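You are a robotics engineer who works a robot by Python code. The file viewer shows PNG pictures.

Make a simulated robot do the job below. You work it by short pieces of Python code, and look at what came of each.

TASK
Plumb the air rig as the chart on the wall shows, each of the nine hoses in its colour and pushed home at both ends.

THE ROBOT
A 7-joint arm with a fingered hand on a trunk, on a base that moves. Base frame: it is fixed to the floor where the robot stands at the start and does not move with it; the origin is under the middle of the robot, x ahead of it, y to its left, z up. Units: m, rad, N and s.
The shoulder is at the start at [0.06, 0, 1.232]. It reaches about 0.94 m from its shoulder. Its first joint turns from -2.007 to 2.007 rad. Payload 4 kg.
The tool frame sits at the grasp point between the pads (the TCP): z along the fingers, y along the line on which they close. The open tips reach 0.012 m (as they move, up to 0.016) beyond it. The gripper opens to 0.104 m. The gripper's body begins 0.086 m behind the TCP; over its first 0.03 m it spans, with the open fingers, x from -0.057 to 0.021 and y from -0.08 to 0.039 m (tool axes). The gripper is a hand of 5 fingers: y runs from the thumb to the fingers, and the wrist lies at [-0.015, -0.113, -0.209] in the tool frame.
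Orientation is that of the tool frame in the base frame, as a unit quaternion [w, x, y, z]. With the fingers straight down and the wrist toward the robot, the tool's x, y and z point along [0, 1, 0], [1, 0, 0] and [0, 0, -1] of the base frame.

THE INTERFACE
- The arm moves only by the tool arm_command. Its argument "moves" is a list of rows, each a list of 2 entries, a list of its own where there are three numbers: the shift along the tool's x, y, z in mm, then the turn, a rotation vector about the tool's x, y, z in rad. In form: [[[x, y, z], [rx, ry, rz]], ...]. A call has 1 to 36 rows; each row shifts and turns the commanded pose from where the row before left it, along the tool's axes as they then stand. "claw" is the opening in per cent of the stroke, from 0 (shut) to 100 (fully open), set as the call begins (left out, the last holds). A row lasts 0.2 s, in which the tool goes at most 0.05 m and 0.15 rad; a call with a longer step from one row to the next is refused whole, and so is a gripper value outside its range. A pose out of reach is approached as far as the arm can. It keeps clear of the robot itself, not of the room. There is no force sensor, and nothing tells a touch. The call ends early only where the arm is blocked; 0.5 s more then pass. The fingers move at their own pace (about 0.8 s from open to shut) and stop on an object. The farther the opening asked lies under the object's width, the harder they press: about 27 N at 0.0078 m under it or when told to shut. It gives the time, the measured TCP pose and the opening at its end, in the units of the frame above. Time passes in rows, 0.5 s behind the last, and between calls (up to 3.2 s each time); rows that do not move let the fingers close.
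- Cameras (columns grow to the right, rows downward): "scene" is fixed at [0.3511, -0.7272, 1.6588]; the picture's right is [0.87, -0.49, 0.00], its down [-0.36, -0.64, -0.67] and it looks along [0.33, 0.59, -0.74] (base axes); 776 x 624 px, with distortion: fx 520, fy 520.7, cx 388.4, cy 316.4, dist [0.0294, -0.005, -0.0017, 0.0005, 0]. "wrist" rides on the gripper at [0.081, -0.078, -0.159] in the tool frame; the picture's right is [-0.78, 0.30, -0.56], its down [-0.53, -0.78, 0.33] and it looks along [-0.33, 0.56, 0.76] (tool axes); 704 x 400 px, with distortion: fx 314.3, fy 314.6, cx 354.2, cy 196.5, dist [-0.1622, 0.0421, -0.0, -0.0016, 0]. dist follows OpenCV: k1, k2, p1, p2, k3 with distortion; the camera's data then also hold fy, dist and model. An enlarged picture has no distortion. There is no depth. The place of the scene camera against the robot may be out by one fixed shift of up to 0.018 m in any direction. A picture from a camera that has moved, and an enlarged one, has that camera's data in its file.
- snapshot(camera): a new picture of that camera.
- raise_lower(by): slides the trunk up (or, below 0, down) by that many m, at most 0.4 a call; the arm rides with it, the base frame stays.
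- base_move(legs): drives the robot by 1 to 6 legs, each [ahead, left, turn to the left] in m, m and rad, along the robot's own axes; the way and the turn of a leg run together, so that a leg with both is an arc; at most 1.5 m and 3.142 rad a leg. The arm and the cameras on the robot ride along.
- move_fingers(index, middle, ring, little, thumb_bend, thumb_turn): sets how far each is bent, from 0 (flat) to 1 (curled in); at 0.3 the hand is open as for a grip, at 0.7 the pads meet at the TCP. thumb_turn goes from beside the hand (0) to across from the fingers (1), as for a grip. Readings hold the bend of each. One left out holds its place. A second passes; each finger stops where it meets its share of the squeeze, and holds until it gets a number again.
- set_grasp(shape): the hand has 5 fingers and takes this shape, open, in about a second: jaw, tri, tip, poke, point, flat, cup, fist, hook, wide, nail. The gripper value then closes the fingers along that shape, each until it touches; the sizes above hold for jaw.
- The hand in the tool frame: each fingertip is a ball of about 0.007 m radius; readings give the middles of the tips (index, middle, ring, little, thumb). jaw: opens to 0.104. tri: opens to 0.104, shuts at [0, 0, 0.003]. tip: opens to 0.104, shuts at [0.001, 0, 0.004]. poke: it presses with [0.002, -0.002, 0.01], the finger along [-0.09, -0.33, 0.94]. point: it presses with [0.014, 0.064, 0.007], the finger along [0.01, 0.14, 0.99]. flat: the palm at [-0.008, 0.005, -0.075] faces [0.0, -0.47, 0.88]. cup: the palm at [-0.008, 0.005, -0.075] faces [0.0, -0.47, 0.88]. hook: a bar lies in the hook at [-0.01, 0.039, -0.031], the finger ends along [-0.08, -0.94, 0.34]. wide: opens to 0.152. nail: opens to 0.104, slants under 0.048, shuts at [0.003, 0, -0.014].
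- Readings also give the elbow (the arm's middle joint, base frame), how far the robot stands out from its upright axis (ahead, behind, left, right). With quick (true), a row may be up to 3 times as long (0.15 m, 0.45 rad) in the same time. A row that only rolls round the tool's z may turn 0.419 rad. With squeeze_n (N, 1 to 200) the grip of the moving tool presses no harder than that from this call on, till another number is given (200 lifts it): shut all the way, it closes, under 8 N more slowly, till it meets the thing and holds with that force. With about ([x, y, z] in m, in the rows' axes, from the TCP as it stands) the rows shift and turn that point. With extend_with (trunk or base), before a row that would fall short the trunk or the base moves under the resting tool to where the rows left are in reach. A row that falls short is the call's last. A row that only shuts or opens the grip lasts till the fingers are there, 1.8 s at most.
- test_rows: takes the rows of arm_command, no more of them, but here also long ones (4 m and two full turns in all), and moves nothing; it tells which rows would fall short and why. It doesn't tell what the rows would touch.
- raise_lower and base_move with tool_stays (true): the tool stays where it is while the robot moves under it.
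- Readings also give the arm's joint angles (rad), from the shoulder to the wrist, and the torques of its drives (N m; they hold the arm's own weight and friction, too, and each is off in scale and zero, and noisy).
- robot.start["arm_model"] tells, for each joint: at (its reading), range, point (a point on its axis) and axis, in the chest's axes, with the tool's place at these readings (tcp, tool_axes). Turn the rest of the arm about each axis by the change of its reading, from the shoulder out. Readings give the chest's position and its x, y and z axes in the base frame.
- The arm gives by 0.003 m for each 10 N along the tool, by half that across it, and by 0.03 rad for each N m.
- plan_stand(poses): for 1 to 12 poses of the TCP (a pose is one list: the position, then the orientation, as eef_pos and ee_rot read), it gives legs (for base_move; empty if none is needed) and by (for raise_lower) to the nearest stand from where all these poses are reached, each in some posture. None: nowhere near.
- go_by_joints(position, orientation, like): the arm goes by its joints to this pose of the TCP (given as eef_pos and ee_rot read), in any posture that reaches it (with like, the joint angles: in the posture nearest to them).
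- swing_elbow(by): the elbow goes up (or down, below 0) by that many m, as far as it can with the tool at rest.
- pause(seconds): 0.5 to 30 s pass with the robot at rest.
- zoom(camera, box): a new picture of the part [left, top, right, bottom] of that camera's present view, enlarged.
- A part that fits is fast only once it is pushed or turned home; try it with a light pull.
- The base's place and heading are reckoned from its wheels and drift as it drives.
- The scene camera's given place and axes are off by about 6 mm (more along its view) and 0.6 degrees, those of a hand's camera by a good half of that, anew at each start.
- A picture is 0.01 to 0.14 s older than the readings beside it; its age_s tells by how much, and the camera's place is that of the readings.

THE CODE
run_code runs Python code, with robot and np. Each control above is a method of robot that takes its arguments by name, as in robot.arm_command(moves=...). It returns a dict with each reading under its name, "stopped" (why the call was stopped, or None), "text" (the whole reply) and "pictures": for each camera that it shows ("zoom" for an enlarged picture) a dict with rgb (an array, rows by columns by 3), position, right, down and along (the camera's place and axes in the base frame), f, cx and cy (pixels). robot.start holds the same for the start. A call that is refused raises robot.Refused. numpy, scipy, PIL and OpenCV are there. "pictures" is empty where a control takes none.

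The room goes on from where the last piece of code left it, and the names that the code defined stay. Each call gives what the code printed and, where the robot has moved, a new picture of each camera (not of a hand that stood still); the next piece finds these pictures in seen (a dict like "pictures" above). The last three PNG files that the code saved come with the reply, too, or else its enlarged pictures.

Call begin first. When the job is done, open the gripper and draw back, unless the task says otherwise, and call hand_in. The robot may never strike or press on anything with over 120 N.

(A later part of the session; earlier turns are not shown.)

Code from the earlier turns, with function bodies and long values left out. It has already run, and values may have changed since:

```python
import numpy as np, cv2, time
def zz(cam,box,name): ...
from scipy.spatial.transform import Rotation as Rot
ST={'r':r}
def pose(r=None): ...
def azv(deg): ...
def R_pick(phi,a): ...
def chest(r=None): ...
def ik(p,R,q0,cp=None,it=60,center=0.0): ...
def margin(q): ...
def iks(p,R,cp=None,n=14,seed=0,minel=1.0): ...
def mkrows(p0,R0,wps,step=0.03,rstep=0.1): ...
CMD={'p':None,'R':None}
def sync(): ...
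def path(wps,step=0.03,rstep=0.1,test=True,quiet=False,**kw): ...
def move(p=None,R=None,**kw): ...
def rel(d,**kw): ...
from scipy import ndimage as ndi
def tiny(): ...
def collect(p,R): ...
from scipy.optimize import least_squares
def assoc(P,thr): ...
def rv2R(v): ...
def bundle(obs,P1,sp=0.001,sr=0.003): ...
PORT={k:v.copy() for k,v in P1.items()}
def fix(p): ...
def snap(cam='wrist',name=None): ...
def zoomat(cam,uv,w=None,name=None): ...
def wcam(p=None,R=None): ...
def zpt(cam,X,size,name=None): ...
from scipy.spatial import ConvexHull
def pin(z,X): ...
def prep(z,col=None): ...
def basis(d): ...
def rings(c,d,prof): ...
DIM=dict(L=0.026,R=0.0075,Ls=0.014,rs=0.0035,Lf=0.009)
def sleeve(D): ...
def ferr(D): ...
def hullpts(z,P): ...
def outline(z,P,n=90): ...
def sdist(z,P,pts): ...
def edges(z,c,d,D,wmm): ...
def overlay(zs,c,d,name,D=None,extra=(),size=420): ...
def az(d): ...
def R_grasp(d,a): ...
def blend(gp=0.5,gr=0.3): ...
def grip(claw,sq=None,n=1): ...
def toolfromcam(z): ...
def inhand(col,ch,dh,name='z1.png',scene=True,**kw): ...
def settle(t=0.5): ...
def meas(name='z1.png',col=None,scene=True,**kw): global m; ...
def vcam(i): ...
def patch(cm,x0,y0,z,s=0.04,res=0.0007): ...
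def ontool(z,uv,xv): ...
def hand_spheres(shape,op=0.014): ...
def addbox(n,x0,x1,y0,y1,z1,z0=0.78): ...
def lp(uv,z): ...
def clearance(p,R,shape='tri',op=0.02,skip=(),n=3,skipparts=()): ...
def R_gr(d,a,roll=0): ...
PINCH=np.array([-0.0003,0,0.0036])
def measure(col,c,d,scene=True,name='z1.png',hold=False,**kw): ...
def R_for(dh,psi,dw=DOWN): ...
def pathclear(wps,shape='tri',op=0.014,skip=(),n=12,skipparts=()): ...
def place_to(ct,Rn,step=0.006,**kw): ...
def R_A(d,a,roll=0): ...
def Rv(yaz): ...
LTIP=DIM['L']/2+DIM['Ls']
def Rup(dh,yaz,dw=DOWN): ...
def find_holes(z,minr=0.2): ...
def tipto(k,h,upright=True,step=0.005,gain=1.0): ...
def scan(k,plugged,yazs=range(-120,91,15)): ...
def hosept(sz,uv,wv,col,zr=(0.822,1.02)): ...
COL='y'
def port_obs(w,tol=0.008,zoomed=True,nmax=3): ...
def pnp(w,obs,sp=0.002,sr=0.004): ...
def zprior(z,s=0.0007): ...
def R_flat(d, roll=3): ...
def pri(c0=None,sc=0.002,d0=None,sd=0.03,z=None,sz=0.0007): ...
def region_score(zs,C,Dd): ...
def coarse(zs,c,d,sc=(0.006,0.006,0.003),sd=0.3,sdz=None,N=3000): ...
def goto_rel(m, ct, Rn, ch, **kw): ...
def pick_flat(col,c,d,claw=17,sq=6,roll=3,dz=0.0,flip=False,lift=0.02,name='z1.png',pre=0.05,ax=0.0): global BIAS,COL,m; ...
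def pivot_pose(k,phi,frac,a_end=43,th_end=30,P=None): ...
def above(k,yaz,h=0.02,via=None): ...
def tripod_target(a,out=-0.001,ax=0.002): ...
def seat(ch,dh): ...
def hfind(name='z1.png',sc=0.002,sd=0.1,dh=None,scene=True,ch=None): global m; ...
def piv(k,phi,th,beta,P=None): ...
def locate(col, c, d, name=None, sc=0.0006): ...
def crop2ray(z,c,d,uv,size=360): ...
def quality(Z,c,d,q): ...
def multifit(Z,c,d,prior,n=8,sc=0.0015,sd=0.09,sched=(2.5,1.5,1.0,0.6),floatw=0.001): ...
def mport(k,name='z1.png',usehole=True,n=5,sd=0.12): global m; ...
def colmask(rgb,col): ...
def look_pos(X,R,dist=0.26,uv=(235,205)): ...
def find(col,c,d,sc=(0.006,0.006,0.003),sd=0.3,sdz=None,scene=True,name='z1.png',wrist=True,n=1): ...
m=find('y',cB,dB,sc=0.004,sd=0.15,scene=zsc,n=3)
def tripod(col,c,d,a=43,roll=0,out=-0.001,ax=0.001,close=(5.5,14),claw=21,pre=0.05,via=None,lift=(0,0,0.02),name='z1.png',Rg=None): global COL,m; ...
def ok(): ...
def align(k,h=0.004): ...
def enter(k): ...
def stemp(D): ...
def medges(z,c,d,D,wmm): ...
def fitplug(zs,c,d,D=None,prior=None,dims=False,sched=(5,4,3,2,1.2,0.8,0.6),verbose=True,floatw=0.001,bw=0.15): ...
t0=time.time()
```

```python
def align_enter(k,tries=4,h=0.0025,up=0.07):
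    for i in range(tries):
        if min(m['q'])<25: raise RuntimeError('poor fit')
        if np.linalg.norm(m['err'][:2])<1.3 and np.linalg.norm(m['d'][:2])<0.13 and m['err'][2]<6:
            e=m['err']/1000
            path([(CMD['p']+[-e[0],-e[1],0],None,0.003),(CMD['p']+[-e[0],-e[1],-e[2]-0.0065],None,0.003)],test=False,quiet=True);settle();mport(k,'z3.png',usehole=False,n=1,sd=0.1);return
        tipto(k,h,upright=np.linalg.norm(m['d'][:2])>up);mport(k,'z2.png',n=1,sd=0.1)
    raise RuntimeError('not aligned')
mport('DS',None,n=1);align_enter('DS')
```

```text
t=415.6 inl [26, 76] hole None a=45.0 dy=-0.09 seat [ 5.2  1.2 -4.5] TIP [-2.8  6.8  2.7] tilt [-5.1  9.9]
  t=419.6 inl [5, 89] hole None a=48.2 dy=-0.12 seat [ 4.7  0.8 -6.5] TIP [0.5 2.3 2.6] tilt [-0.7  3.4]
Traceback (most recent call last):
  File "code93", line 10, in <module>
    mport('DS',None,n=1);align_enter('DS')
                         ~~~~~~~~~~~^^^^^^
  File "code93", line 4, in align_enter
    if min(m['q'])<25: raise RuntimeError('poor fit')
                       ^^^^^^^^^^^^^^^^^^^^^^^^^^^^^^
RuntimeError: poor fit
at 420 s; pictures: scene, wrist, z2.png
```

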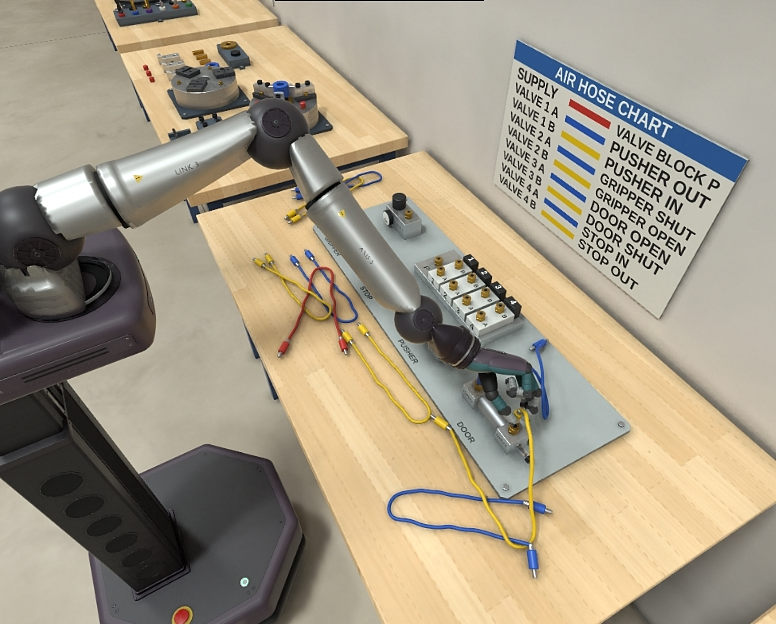

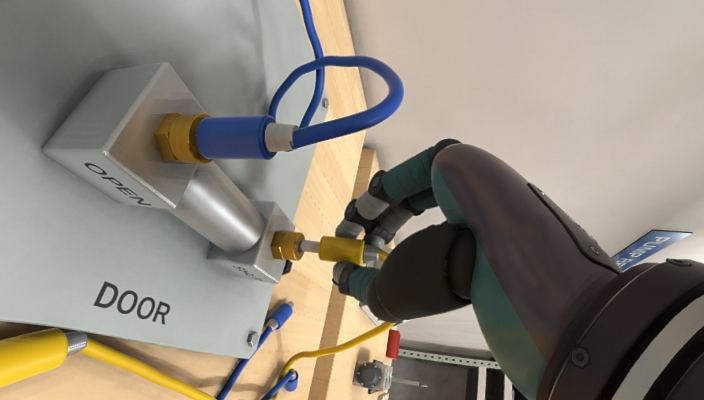

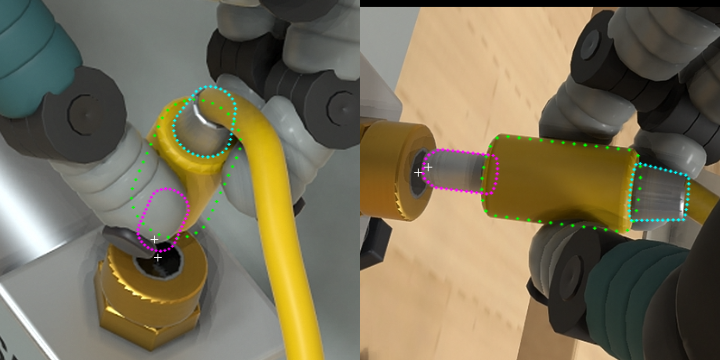

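```python
m['dh']=np.array([0.63,-0.09,0.77]);m['ch']=m['ch']+np.array([-0.001,0,0.001])
mport('DS',None,n=10,sd=0.15)
overlay(m['Z'],m['c'],m['d'],'z1.png',extra=[PORT['DS'],m['tip']],size=600)
```

```text
t=419.6 inl [39, 104] hole None a=50.6 dy=-0.14 seat [ 5.   0.5 -6.8] TIP [-0.4  4.2  3. ] tilt [-1.8  5.9]
at 420 s; pictures: z1.png
```

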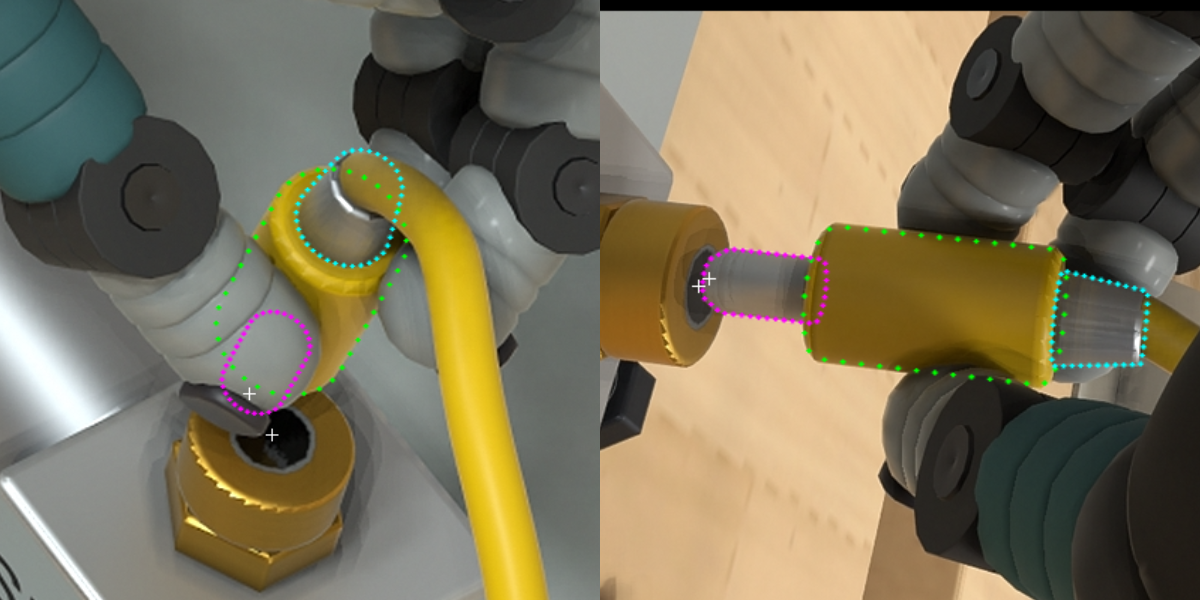

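```python
def align_enter(k,tries=4,h=0.0025,up=0.07,n=3):
    for i in range(tries):
        if min(m['q'])<20: raise RuntimeError('poor fit')
        if np.linalg.norm(m['err'][:2])<1.3 and np.linalg.norm(m['d'][:2])<0.17 and m['err'][2]<6:
            e=m['err']/1000
            path([(CMD['p']+[-e[0],-e[1],0],None,0.003),(CMD['p']+[-e[0],-e[1],-e[2]-0.0065],None,0.003)],test=False,quiet=True);settle();mport(k,'z3.png',usehole=False,n=n,sd=0.1);return
        tipto(k,h,upright=np.linalg.norm(m['d'][:2])>up);mport(k,'z2.png',n=n,sd=0.1)
    raise RuntimeError('not aligned')
align_enter('DS',up=0.3,n=5)
```

```text
t=421.0 inl [0, 106] hole None a=55.7 dy=-0.19 seat [ 4.8  1.6 -5.3] TIP [1.5 1.2 3. ] tilt [-3.6 11.2]
Traceback (most recent call last):
  File "code95", line 10, in <module>
    align_enter('DS',up=0.3,n=5)
    ~~~~~~~~~~~^^^^^^^^^^^^^^^^^
  File "code95", line 4, in align_enter
    if min(m['q'])<20: raise RuntimeError('poor fit')
                       ^^^^^^^^^^^^^^^^^^^^^^^^^^^^^^
RuntimeError: poor fit
at 421 s; pictures: scene, wrist, z2.png
```

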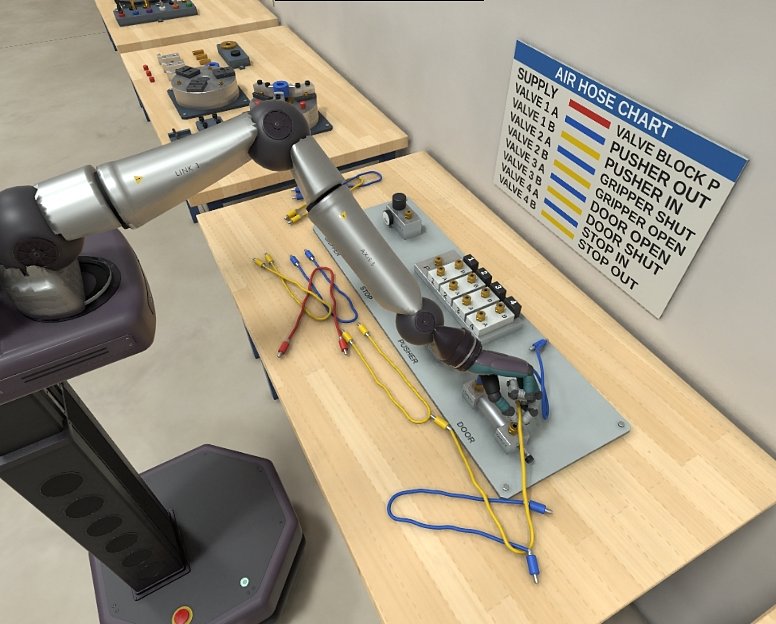

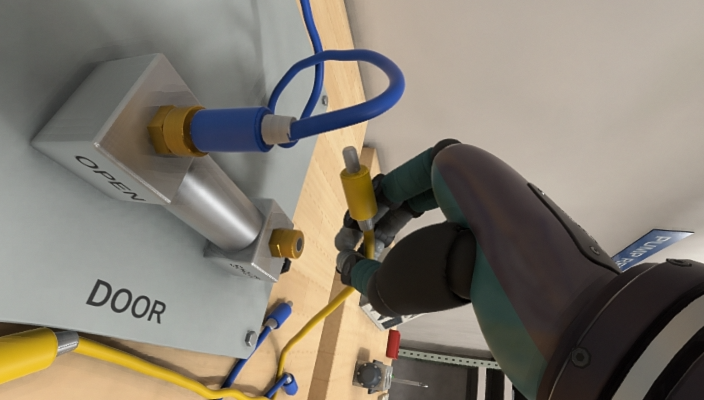

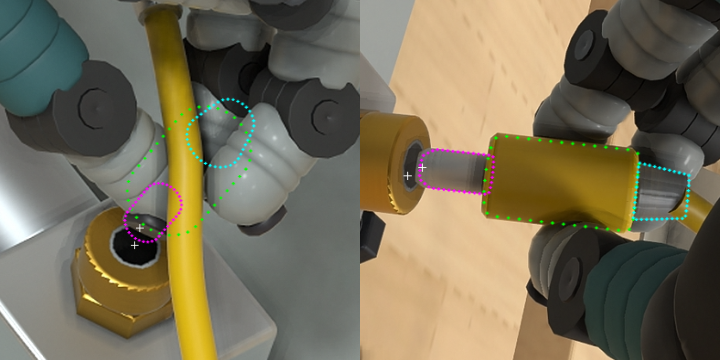

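```python
grip(35)
path([(CMD['p']+[0,0.02,0.012],None,0.008),(CMD['p']+[0,0.05,0.07],None,0.02)],quiet=True)
move([0.70,-0.25,1.02],Rv(-30),rstep=0.14,quiet=True);settle()
zz('scene',[420,340,620,500],'z1.png');
```

```text
at [ 0.701  -0.2456  1.0188] err mm [ 1.   4.4 -1.2] rad [-0.002 -0.001 -0.004] open 0.0341
at 428 s; pictures: scene, wrist, z1.png
```

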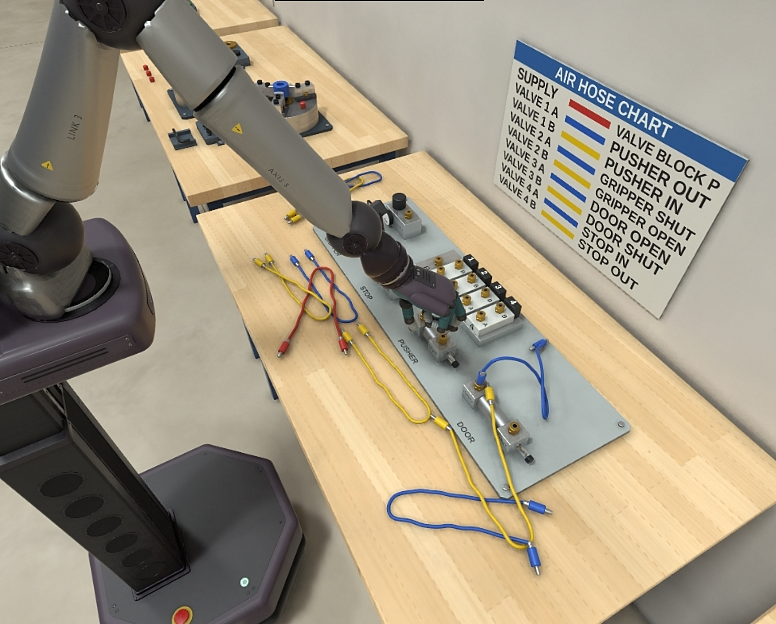

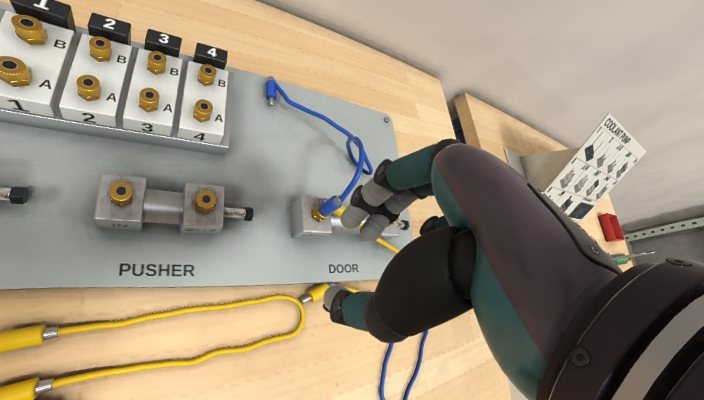

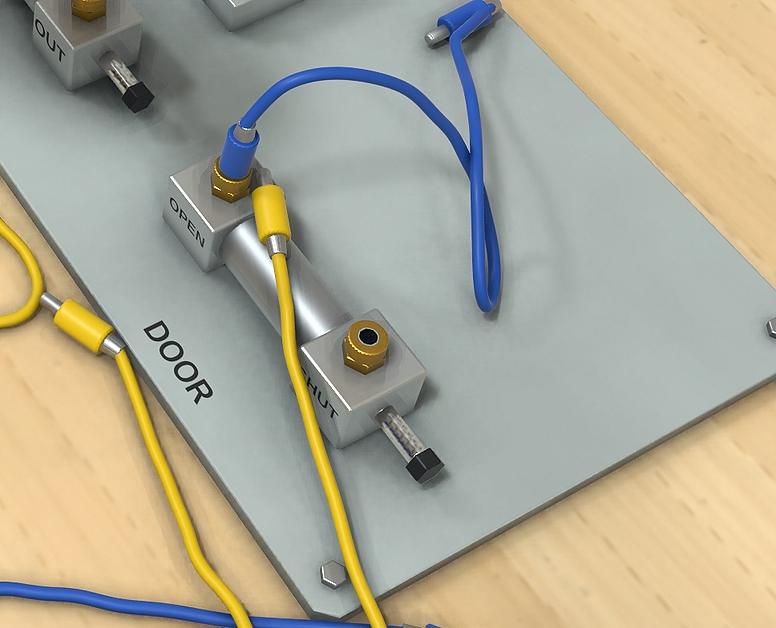

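```python
import time
r=robot.snapshot(camera='scene')
print(r['text'][:1500])
from PIL import Image
Image.fromarray(r['pictures']['scene']['rgb']).save('s0.png')
z=robot.zoom(camera='scene',box=[380,250,700,600])
Image.fromarray(z['pictures']['zoom']['rgb']).save('s1.png')
z=robot.zoom(camera='scene',box=[100,100,520,520])
Image.fromarray(z['pictures']['zoom']['rgb']).save('s2.png')
```

```text
taken
at 428 s; pictures: s0.png, s1.png, s2.png
```

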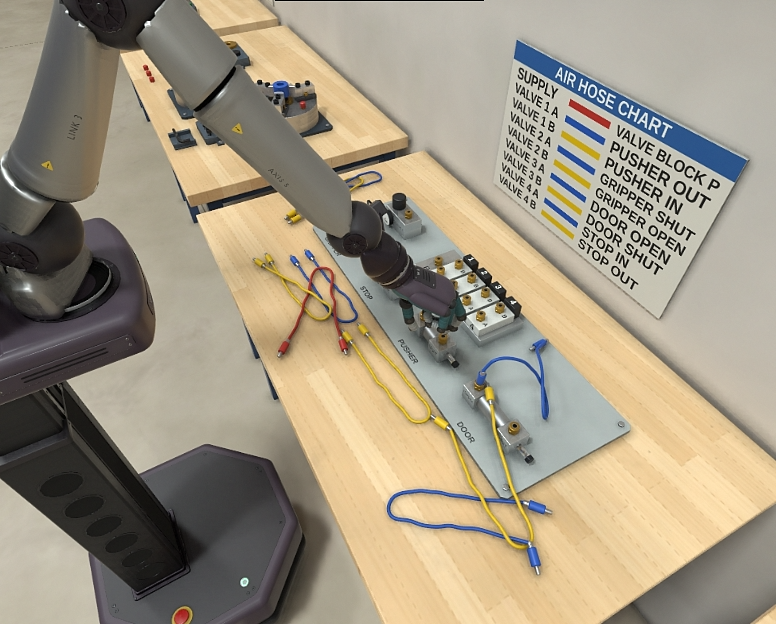

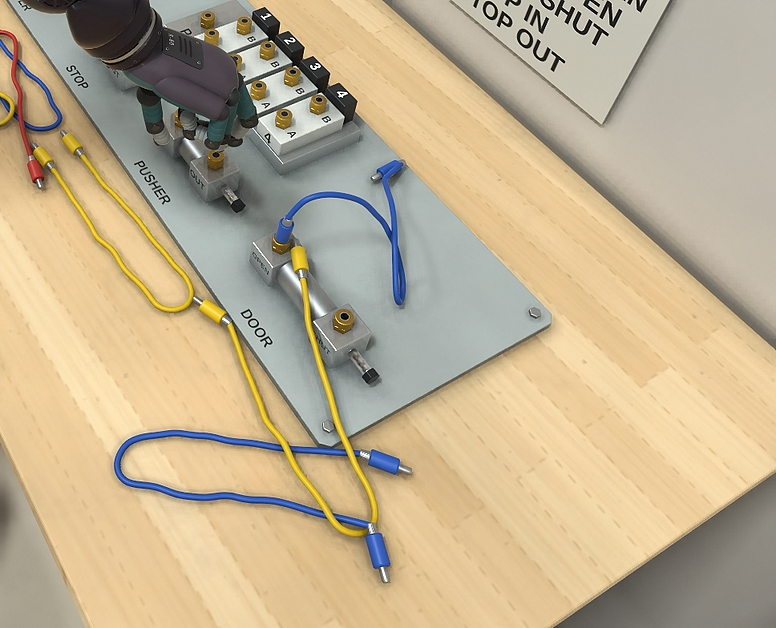

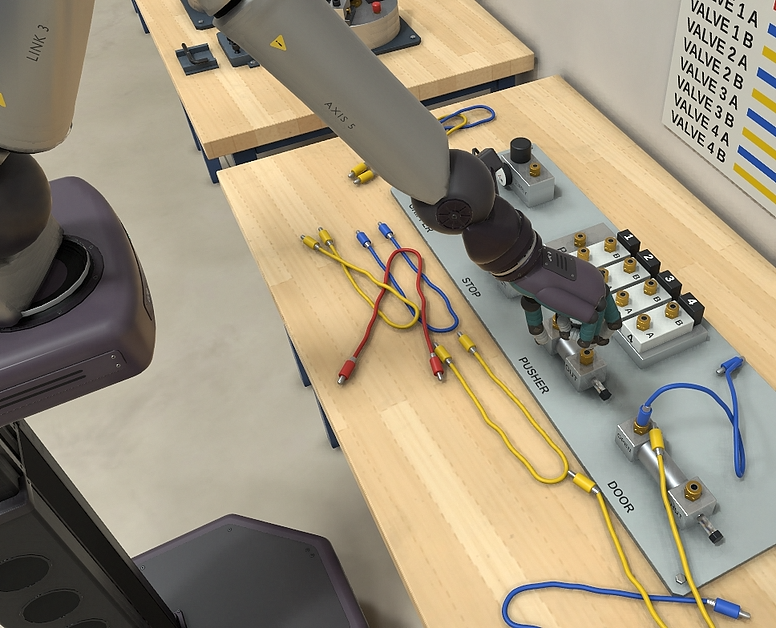

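```python
for k in ['DS','PO','SI','GO']:
  for a in (90,75):
    for yaz in (-30,0,30,60):
        dh=np.array([np.sin(np.radians(a)),0,np.cos(np.radians(a))])
        R=Rup(dh,yaz);p=PORT[k]+[0,0,0.0126+0.022+0.04]-R@PINCH
        s=iks(p,R,n=6)
        print(k,a,yaz,clearance(p,R,op=0.006,n=1),[(round(o[0],2),np.round(o[1],1).tolist()) for o in s[:1]])
w=snap('wrist','w0.png')
```

```text
DS 90 -30 [(-8.5, 'cam', 'pushrod')] [(0.76, [0.0, 1.7, -0.7, 0.8, -1.2, 1.0, 0.8])]
DS 90 0 [(6.7, 'palm', 'DOhose')] [(1.1, [0.0, 1.5, -0.6, 1.3, 0.9, -0.9, -1.4])]
DS 90 30 [(12.1, 'imcp', 'DOhose')] [(0.8, [-0.0, 1.8, -1.0, 1.4, 0.4, -1.2, -0.6])]
DS 90 60 [(25.5, 'cam', 'table')] [(0.72, [1.2, 1.5, 0.5, 1.2, -1.5, -1.0, -1.2])]
DS 75 -30 [(18.1, 'cam', 'PO')] [(0.91, [0.0, 1.5, -0.6, 0.9, -1.1, 0.8, 0.9])]
DS 75 0 [(31.4, 'palm', 'DOhose')] [(1.24, [0.1, 1.4, -0.5, 1.4, 0.7, -0.7, -1.3])]
DS 75 30 [(26.9, 'imcp', 'DOhose')] [(1.03, [0.9, 1.3, 0.3, 1.5, -0.5, -0.9, -1.5])]
DS 75 60 [(43.5, 'ipip', 'DOhose')] [(0.79, [0.8, 1.3, -0.2, 1.3, -1.1, -1.2, -0.8])]
PO 90 -30 [(-20.3, 'cam', 'SO')] [(0.85, [-0.5, 1.8, -0.9, 0.9, -0.6, 1.2, 0.7])]
PO 90 0 [(19.8, 'cam', 'panel')] [(1.13, [-0.6, 1.6, -0.7, 1.5, 1.6, -0.8, -1.7])]
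PO 90 30 [(25.7, 'cam', 'table')] [(0.87, [-0.7, 1.8, -1.0, 1.8, 0.9, -0.9, -0.7])]
PO 90 60 [(25.7, 'cam', 'table')] [(0.79, [0.9, 1.4, 0.4, 1.7, -0.9, -1.2, -1.8])]
PO 75 -30 [(13.1, 'cam', 'SO')] [(1.03, [-0.5, 1.6, -0.9, 1.1, -0.5, 1.0, 0.7])]
PO 75 0 [(59.5, 'itip', 'PO')] [(1.08, [-0.6, 1.5, -0.8, 1.6, 1.6, -0.5, -1.5])]
PO 75 30 [(59.5, 'itip', 'PO')] [(0.81, [-0.6, 1.6, -0.9, 1.8, 0.4, -0.9, -0.5])]
PO 75 60 [(59.5, 'itip', 'PO')] [(0.84, [1.0, 1.3, 0.6, 1.8, -0.9, -0.9, -1.7])]
SI 90 -30 [(-24.0, 'cam', 'GO')] []
SI 90 0 [(20.0, 'cam', 'panel')] [(0.91, [-1.0, 1.7, -1.0, 1.1, -0.6, 1.0, 0.7])]
SI 90 30 [(25.9, 'cam', 'table')] [(0.99, [-1.0, 1.5, -0.6, 1.6, 1.3, -1.0, -1.5])]
SI 90 60 [(25.9, 'cam', 'table')] [(0.81, [-1.0, 1.7, -0.8, 1.8, 0.7, -1.2, -0.8])]
SI 75 -30 [(15.1, 'cam', 'GO')] [(0.4, [-0.7, 1.8, -1.1, 0.5, -0.1, 1.6, 0.6])]
SI 75 0 [(59.5, 'itip', 'SI')] [(0.89, [-1.1, 1.6, -0.9, 1.2, -0.5, 0.8, 0.8])]
SI 75 30 [(59.5, 'itip', 'SI')] [(0.97, [-0.9, 1.3, -0.6, 1.7, 1.2, -0.8, -1.4])]
SI 75 60 [(59.5, 'itip', 'SI')] [(0.74, [-0.9, 1.4, -0.7, 1.9, 0.3, -1.1, -0.7])]
GO 90 -30 [(26.0, 'cam', 'table')] []
GO 90 0 [(26.0, 'cam', 'table')] []
GO 90 30 [(26.0, 'cam', 'table')] [(0.59, [-1.4, 1.9, -1.2, 1.1, -0.5, 0.8, 0.8])]
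GO 90 60 [(26.0, 'cam', 'table')] [(0.77, [-1.2, 1.5, -0.6, 1.5, 1.0, -1.0, -1.3])]
GO 75 -30 [(59.5, 'itip', 'GO')] []
GO 75 0 [(59.5, 'itip', 'GO')] [(0.35, [-0.9, 1.8, -0.9, 0.4, -0.4, 1.5, 0.6])]
GO 75 30 [(59.5, 'itip', 'GO')] [(0.58, [-1.4, 1.7, -1.1, 1.2, -0.4, 0.5, 0.7])]
GO 75 60 [(59.5, 'itip', 'GO')] [(1.03, [-0.9, 1.2, -0.3, 1.6, 0.7, -1.0, -1.4])]
at 428 s; pictures: w0.png
```

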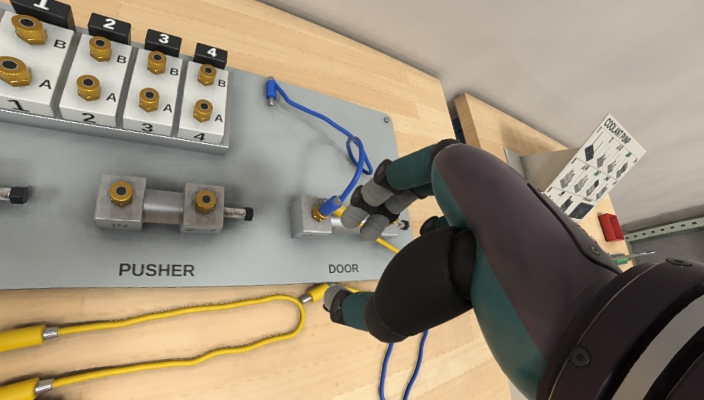

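```python
R=Rv(-30);X=np.array([0.775,-0.36,0.872])
p=look_pos(X,R,0.25,uv=(250,200));print(p,clearance(p,R))
move(p,R,claw=25);settle()
zs=zpt('scene',X,0.2,'z1.png');zw=zpt('wrist',X,0.2,'z2.png')
```

```text
[ 0.7172 -0.3993  0.9409] [(56.2, 'itip', 'DS'), (57.5, 'idip', 'DS'), (59.2, 'mtip', 'DS')]
at [ 0.7182 -0.3985  0.94  ] err mm [ 1.   0.8 -0.9] rad [ 0.     0.    -0.002] open 0.0277
at 430 s; pictures: scene, wrist, z1.png, z2.png
```

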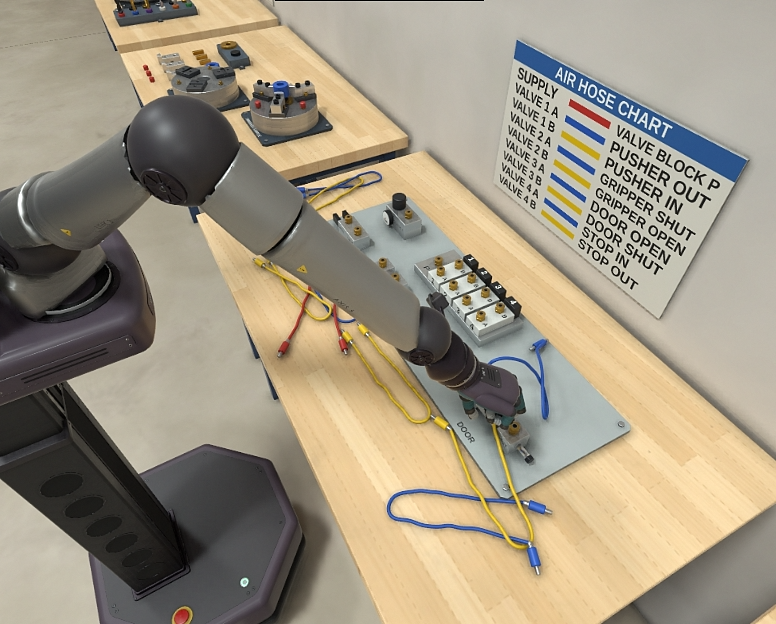

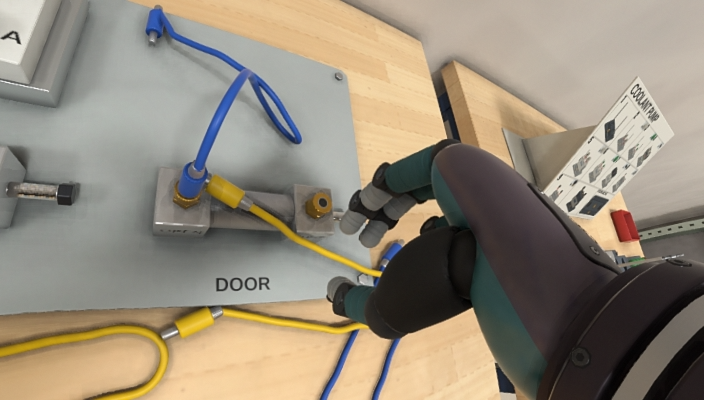

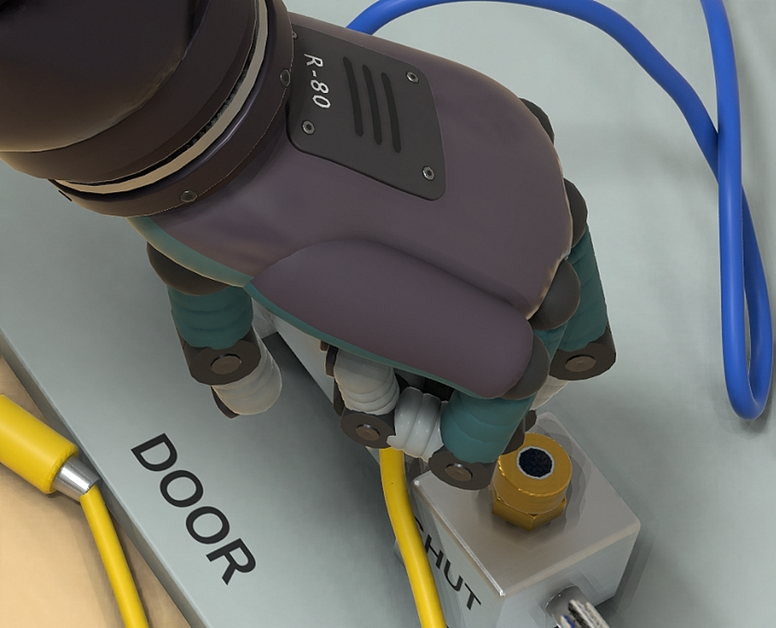

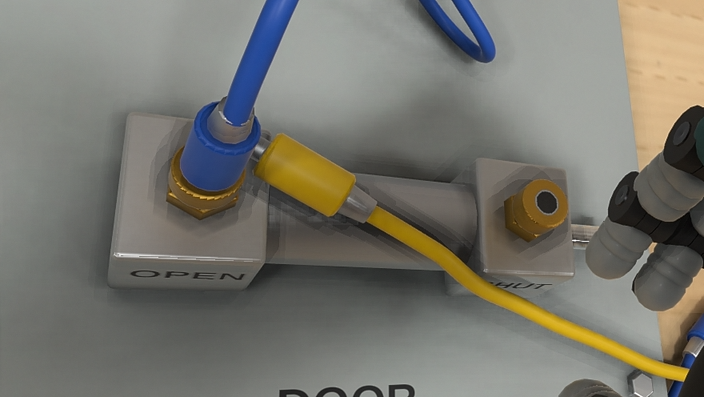

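```python
zw1=zw
move(np.array([0.72,-0.27,1.0]),Rv(-30));settle()
zs=zpt('scene',X,0.2)
def dtprep(z,col):
    prep(z,col);M=z['_m']>0;z['_dt']=ndi.gaussian_filter(ndi.distance_transform_edt(M)-ndi.distance_transform_edt(~M),1.0);return z
RH=0.0028
def hscore(Z,P):
    s=np.zeros(len(P))
    for z in Z:
        uv=pin(z,P);ppm=z['f']/((P-z['position'])@z['_R'][:,2])
        v=ndi.map_coordinates(z['_dt'],[uv[:,1],uv[:,0]],order=1,cval=-1e3)/ppm
        s+=np.clip(v/RH,-0.6,1.05)
    return s
def trace(Z,X0,t0,L=0.1,step=0.004,K=400,B=12,kap=0.13,lam=3.0,s0=0.0005,seed=0):
    rs=np.random.RandomState(seed);n=int(round(L/step))
    P=(np.array(X0)+rs.randn(K,3)*s0)[:,None];T=np.tile(np.array(t0)/np.linalg.norm(t0),(K,1));S=hscore(Z,P[:,0])
    for i in range(n):
        idx=np.repeat(np.arange(len(P)),B);dT=rs.randn(len(idx),3)*kap*rs.rand(len(idx),1)*1.3;T2=T[idx]+dT;T2/=np.linalg.norm(T2,axis=1)[:,None]
        X=P[idx,-1]+T2*step;S2=S[idx]+hscore(Z,X)-lam*((T2-T[idx])**2).sum(1)-np.clip(0.8245-X[:,2],0,1)*500
        k=np.argsort(-S2)[:K];P=np.concatenate([P[idx[k]],X[k][:,None]],1);T=T2[k];S=S2[k]
    C=P[:20].mean(0)
    # polish
    def res(x):
        Q=x.reshape(-1,3)
        return np.r_[np.sqrt(np.maximum(1.06*len(Z)-hscore(Z,Q),0)+0.02),(np.diff(Q,2,axis=0)/step*2.0).ravel(),((Q-C)/0.004).ravel()]
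    Q=least_squares(res,C.ravel(),x_scale=0.001,diff_step=1e-4,max_nfev=15).x.reshape(-1,3)
    return Q,hscore(Z,Q)/len(Z)
def showtrace(Z,Q,name='z1.png',extra=(),h=400):
    ims=[]
    for z in Z:
        im=z['rgb'].copy()
        for i,q in enumerate(pin(z,Q)): cv2.circle(im,(int(round(q[0]*8)),int(round(q[1]*8))),20 if i%5==0 else 11,(255,0,255),-1,cv2.LINE_AA,3)
        for X in extra:
            q=pin(z,X);cv2.drawMarker(im,(int(round(q[0])),int(round(q[1]))),(255,255,255),cv2.MARKER_CROSS,11,1)
        ims.append(cv2.resize(im,(int(im.shape[1]*h/im.shape[0]),h),interpolation=cv2.INTER_AREA))
    Image.fromarray(np.hstack(ims)).save(name)
Z=[dtprep(zs,'y'),dtprep(zw1,'y')]
c0=np.array([0.785,-0.337,0.872]);d0=azv(65)
c,d,s=coarse(Z,c0,d0,0.008,0.3);c,d,q=multifit(Z,c,d,pri(c,0.003,d,0.2),n=2);print(c,d,q)
t=time.time();Q,s=trace(Z,c-d*0.023,-d,0.1);print(time.time()-t);print(np.round(np.c_[Q,s],4))
showtrace(Z,Q,extra=[c,c+d*LTIP])
```

```text
at [ 0.7214 -0.2671  1.0005] err mm [1.4 2.9 0.5] rad [-0.003 -0.002 -0.004] open 0.0281
[ 0.7811 -0.3386  0.8724] [0.4705 0.8812 0.0455] [109, 124]
0.477630615234375
[[ 0.7691 -0.3606  0.8717  0.8658]
 [ 0.7674 -0.3638  0.8713  0.8813]
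 [ 0.7658 -0.3672  0.8708  0.8865]
 [ 0.764  -0.3706  0.8703  0.8986]
 [ 0.7622 -0.3741  0.8696  0.8905]
 [ 0.7603 -0.3777  0.869   0.8928]
 [ 0.7585 -0.3812  0.8682  0.9014]
 [ 0.7566 -0.3846  0.8671  0.9233]
 [ 0.7546 -0.3878  0.8658  0.9113]
 [ 0.7527 -0.3909  0.8643  0.9173]
 [ 0.751  -0.3942  0.8628  0.9003]
 [ 0.7495 -0.3976  0.8613  0.8905]
 [ 0.7483 -0.401   0.8597  0.8995]
 [ 0.7473 -0.4045  0.8581  0.8924]
 [ 0.7464 -0.4081  0.8565  0.8853]
 [ 0.7456 -0.4117  0.8549  0.8819]
 [ 0.7446 -0.4152  0.8534  0.8846]
 [ 0.7436 -0.4188  0.8518  0.8879]
 [ 0.7425 -0.4223  0.8501  0.8756]
 [ 0.7415 -0.4257  0.8485  0.8645]
 [ 0.7406 -0.4292  0.8468  0.121 ]
 [ 0.7397 -0.4327  0.845   0.1214]
 [ 0.7388 -0.4362  0.8432  0.1253]
 [ 0.738  -0.4397  0.8414  0.1298]
 [ 0.7373 -0.4431  0.8395  0.1319]
 [ 0.7367 -0.4466  0.8377  0.1311]]
at 432 s; pictures: scene, wrist, z1.png
```

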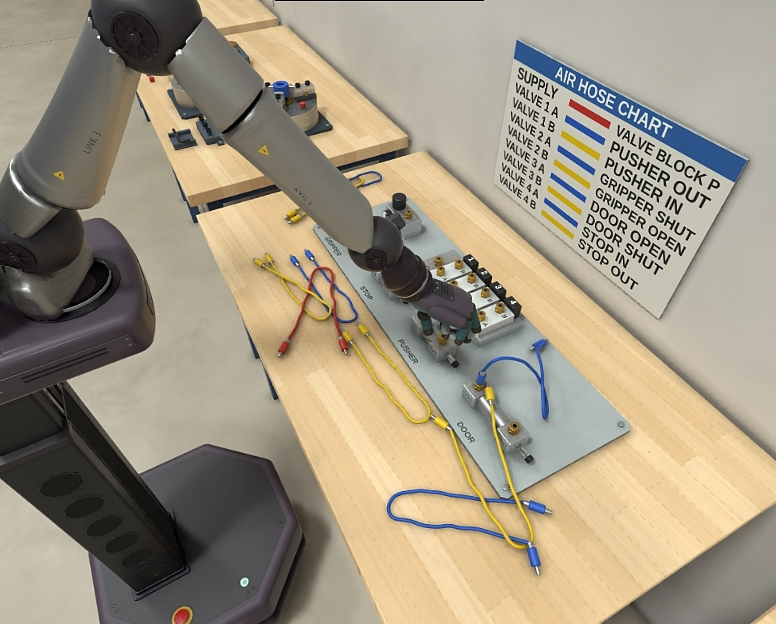

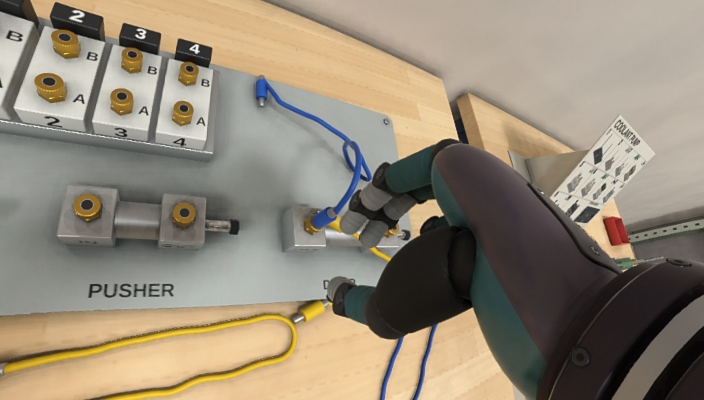

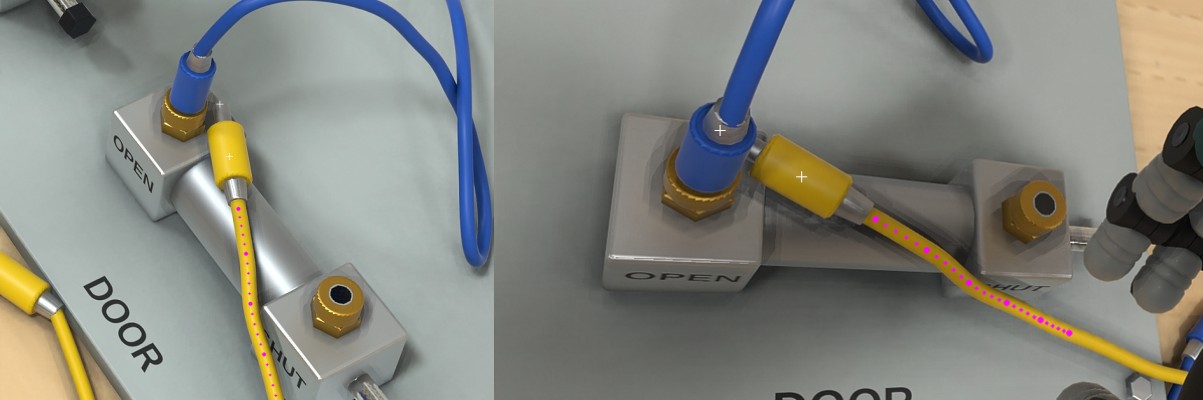

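```python
def hose_approach(col,c,d,Q,i,a=85,roll=0,claw=14,pre=0.05,via=None,name='z1.png',out=0.0,flip=False):
    global m,COL,HG
    COL=col;X=Q[i];t=Q[max(i-2,0)]-Q[i+2];t/=np.linalg.norm(t)
    Rg=R_A(-t if flip else t,a,roll);tg=PINCH+[0,0.0007,out];pg=X-Rg@tg;nv=Rg[:,2]
    wps=(via or [])+[(pg-nv*pre,Rg),(pg-nv*0.016,Rg,0.012)];print(' clear',pathclear(wps+[(pg,Rg)],op=claw*0.001+0.001))
    path(wps,claw=claw,rstep=0.14,quiet=True);settle()
    m=locate(col,c,d)
    rel(X-(m['pt']+m['Rt']@tg),step=0.006,test=False,quiet=True);settle()
    for j in range(2):
        m=locate(col,c,d);e=X-(m['pt']+m['Rt']@tg);print('   e',np.round(m['Rt'].T@e*1000,1))
        if np.linalg.norm(m['shift'])>0.004 or m['q'][0]<15: raise RuntimeError('plug moved?')
        if np.linalg.norm(e)<0.0007: break
        rel(e,test=False,quiet=True);settle()
    HG=dict(X=X,t=t,Rg=Rg)
    zpt('wrist',(X+c)/2,0.13,name)
t=Q[3]-Q[7];Rg=R_A(t,85,-25);print(clearance(Q[5]-Rg@PINCH,Rg,op=0.015,n=6))
hose_approach('y',c,d,Q,5,a=85,roll=-25)
```

```text
[(-1.2, 'mtip', 'door'), (-0.7, 'mdip', 'DS'), (0.1, 'ttip', 'door'), (3.4, 'itip', 'door'), (8.2, 'mtip', 'DS'), (12.0, 'mdip', 'door')]
 clear [(33.0, 'itip', 'DOhose', 0.58), (11.5, 'ttip', 'door', 1.0), (-1.5, 'mtip', 'door', 1.0)]
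  t=434.4 locate score 0.92 inl [110] shift [ 0.8 -0.5  0.8] hand [41.8 -1.4 27. ] a=78.8 dy=-0.06
  t=436.5 locate score 0.88 inl [109] shift [ 0.1 -0.2  0.5] hand [43.4 -1.3 10.6] a=78.3 dy=-0.06
   e [ 0.2  0.3 -1.4]
  t=437.6 locate score 0.90 inl [108] shift [ 0.4 -1.1  0.4] hand [42.3 -1.5 12.2] a=78.7 dy=-0.07
   e [-0.9  0.1  0.1]
at 438 s; pictures: scene, wrist, z1.png
```

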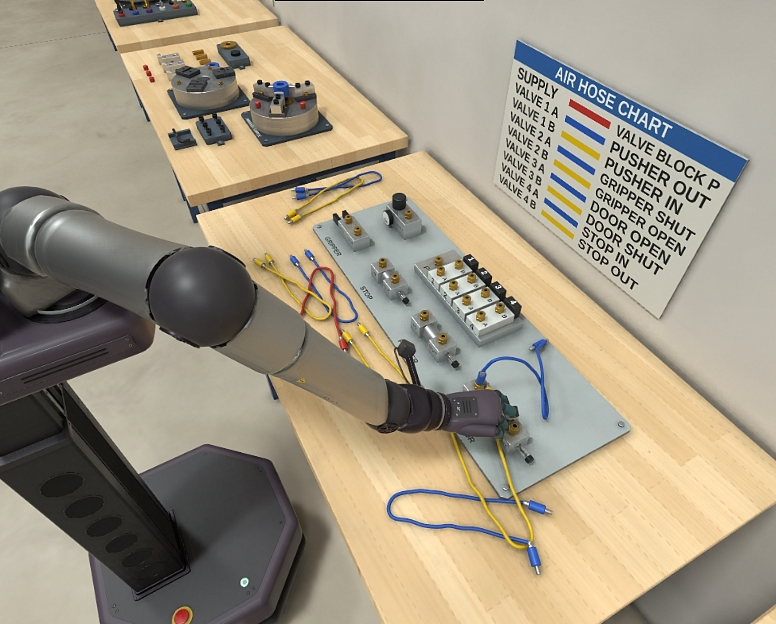

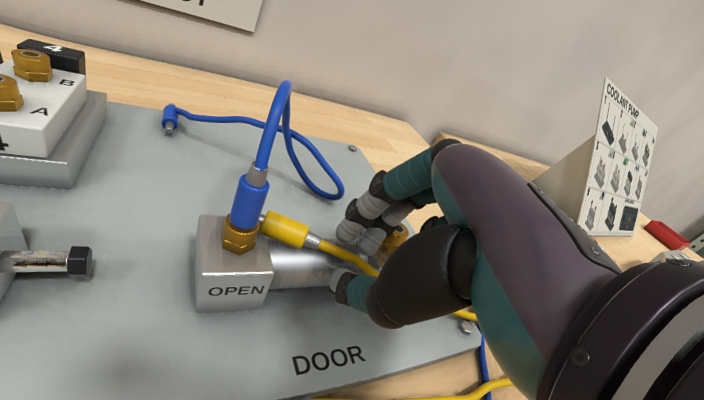

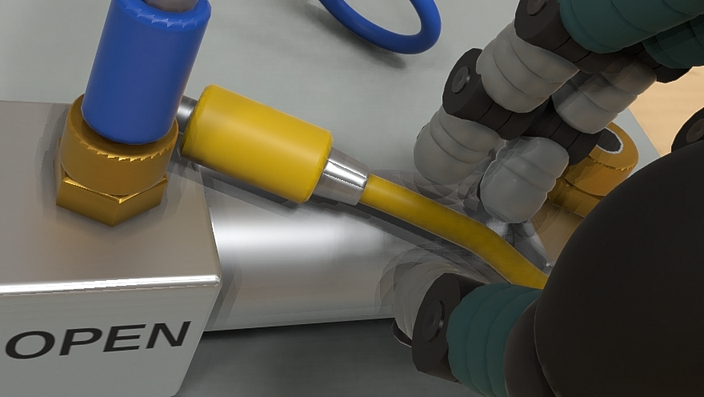

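```python
ch0=m['ch'].copy();dh0=m['dh'].copy()
grip(0,sq=10)
path([(CMD['p']+[0,0,0.012]-0.006*d,None,0.006),(CMD['p']+[0,0,0.05]-0.02*d,None,0.012)],test=False,quiet=True);settle()
def hp(name='z1.png',sc=0.005,sd=0.2,scene=False,n=1):
    # plug that hangs out of the hand by its hose
    global m
    pm,Rm=pose();c_=pm+Rm@m['ch'];d_=Rm@m['dh']
    m=find(COL,c_,d_,sc=sc,sd=sd,scene=scene,name=name,n=n);print('    open',ST['r']['opening']);return m
hp('z1.png');settle(4);hp('z2.png');zpt('wrist',pose()[0]+pose()[1]@[0.02,0,0.004],0.12,'z3.png')
print(np.round(np.array(ST['r']['fingertips'])*1000,1).tolist())
```

```text
t=442.2 score 0.62 inl [144] c [ 0.758  -0.3528  0.9084] az 81 pitch -11 | hand [ 38.9 -20.2  16.8] a=72.0 dy=-0.45
    open 0.0003
  t=446.2 score 0.96 inl [145] c [ 0.7581 -0.3528  0.9083] az 81 pitch -12 | hand [ 38.9 -20.2  16.8] a=71.6 dy=-0.45
    open 0.0003
[[9.9, 1.1, 4.2], [-7.6, 6.0, 5.0], [-24.3, -3.6, -65.3], [-37.1, -6.3, -69.6], [1.9, -12.3, 5.8]]
at 446 s; pictures: scene, wrist, z1.png, z2.png, z3.png
```

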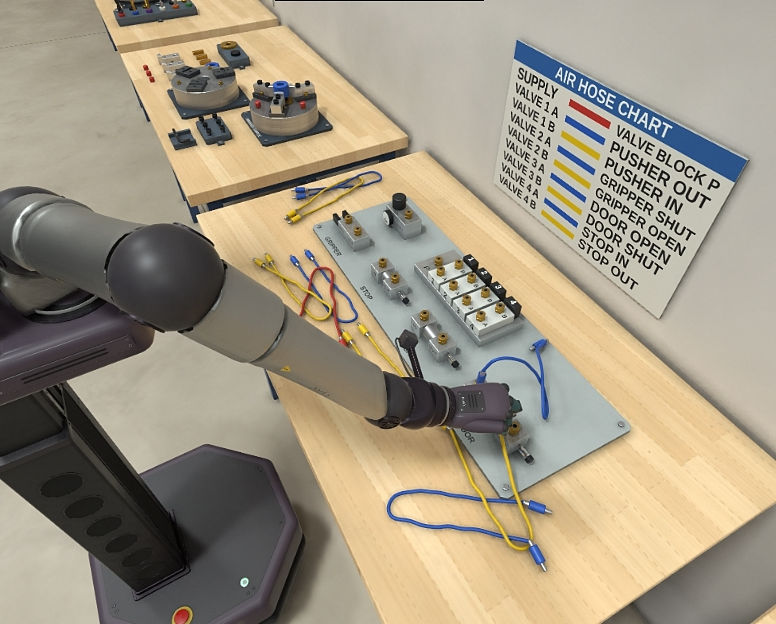

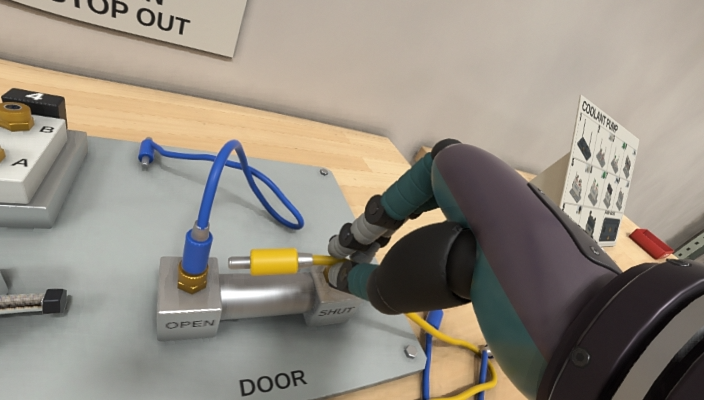

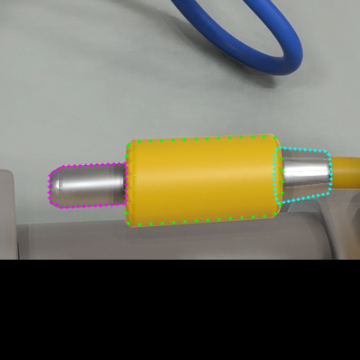

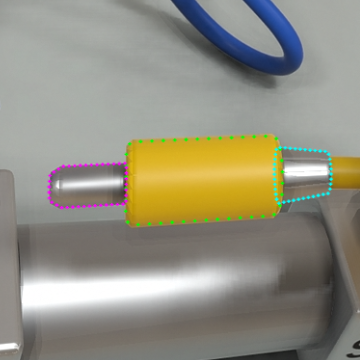

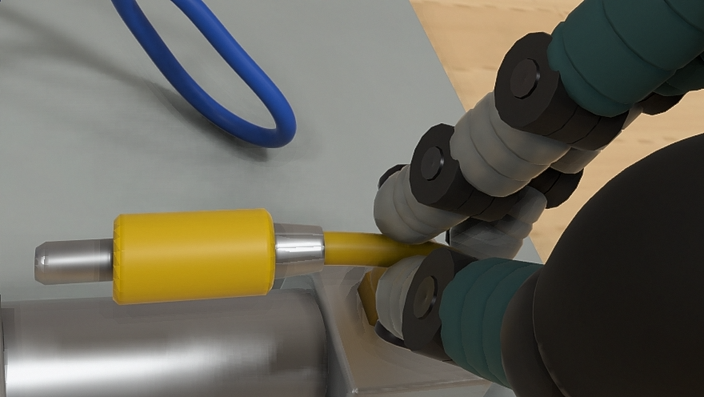

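```python
for yaz in (0,15,30,45):
    Ri=Rup(m['dh'],yaz);pi_=PORT['DS']+[0,0,LTIP-0.0125]-Ri@m['ch'];print(yaz,np.round(pi_,3),clearance(pi_,Ri,op=0.002),[(round(o[0],2),np.round(o[1],1).tolist()) for o in iks(pi_,Ri,n=1)],np.degrees(np.linalg.norm(Rot.from_matrix(Ri@CMD['R'].T).as_rotvec())))
Ri=Rup(m['dh'],20);pi_=PORT['DS']+[0,0,LTIP+0.025]-Ri@m['ch']
wps=[(CMD['p']+[-0.005,-0.02,0.05],CMD['R']),(pi_+[0,0,0.02],Ri),(pi_,Ri,0.01)]
print(pathclear(wps,op=0.002))
rows,_,_=mkrows(CMD['p'],CMD['R'],wps,0.02,0.1);print(len(rows),robot.test_rows(moves=rows)['text'])
```

```text
0 [ 0.773 -0.413  0.942] [(21.4, 'palm', 'DOhose'), (23.1, 'palm2', 'DOhose'), (25.9, 'cam', 'panel')] [(0.83, [0.3, 1.4, -0.3, 1.4, 0.6, -1.2, -1.0])] 79.37139673162997
15 [ 0.772 -0.413  0.942] [(27.3, 'imcp', 'DOhose'), (33.9, 'cam', 'table'), (34.7, 'palm', 'DOhose')] [(0.71, [0.5, 1.4, -0.1, 1.4, 0.1, -1.3, -0.9])] 78.53682773868344
30 [ 0.772 -0.414  0.942] [(33.9, 'imcp', 'DOhose'), (33.9, 'cam', 'table'), (46.2, 'ttip', 'DS')] [(0.74, [0.8, 1.4, 0.1, 1.4, -0.5, -1.3, -1.0])] 80.08401594200576
45 [ 0.771 -0.414  0.942] [(33.9, 'cam', 'table'), (46.2, 'ttip', 'DS'), (46.7, 'ipip', 'DOhose')] [(0.79, [1.0, 1.4, 0.2, 1.3, -1.0, -1.2, -0.8])] 83.87788066336238
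[(37.4, 'mtip', 'DS', 0.08), (81.1, 'ttip', 'DS', 0.08), (63.1, 'imcp', 'DOhose', 1.0)]
19 every row is in reach
fingertips at the last pose, as now bent (base frame): [[0.78, -0.411, 0.97], [0.779, -0.418, 0.987], [0.733, -0.37, 1.016], [0.726, -0.372, 1.027], [0.766, -0.42, 0.971]]
at 446 s; pictures: scene, wrist
```

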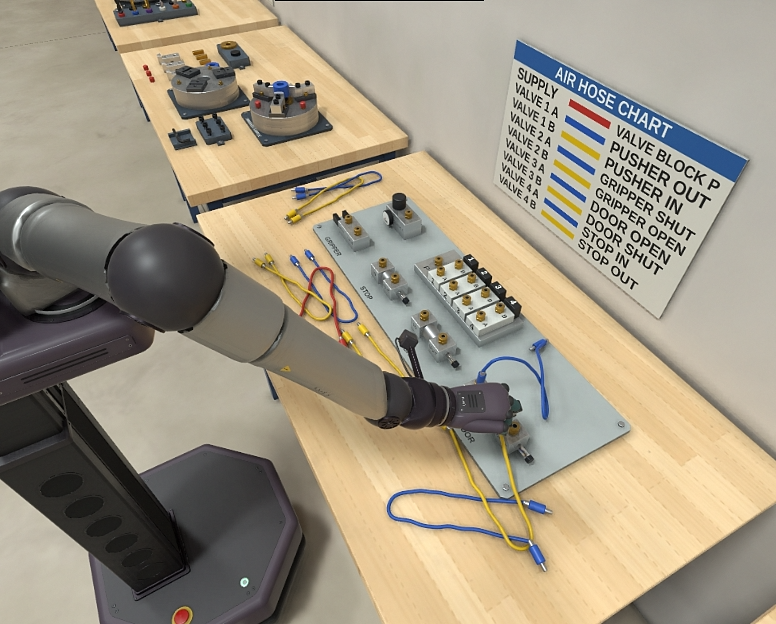

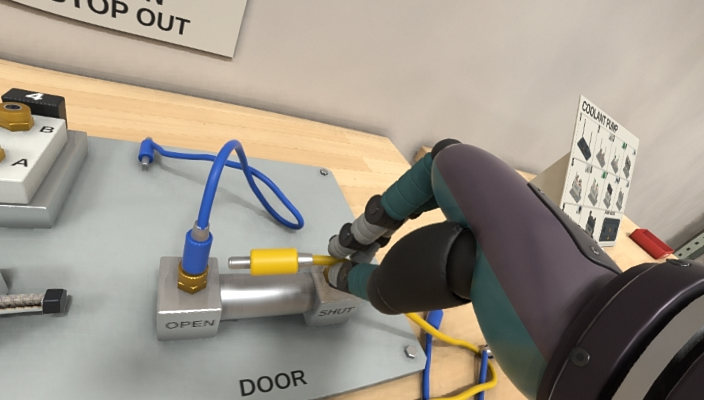

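```python
path(wps,step=0.02,rstep=0.1);settle()
hp('z1.png',sc=0.006,sd=0.25,scene=True)
print('tip',np.round((m['c']+m['d']*LTIP-PORT['DS'])*1000,1),m['d'])
zpt('scene',PORT['DS']+[0,0,0.05],0.2,'z2.png');
```

```text
at [ 0.7755 -0.4107  0.9772] err mm [ 3.4  2.5 -2.1] rad [ 0.001  0.002 -0.   ] open 0.0003
  t=451.0 score 1.50 inl [36, 114] c [ 0.7748 -0.4115  0.9303] az 40 pitch -88 | hand [ 39.6 -20.7  12. ] a=72.1 dy=-0.42
    open 0.0003
tip [ 1.2  5.2 22.9] [ 0.0216  0.0182 -0.9996]
at 451 s; pictures: scene, wrist, z1.png, z2.png
```

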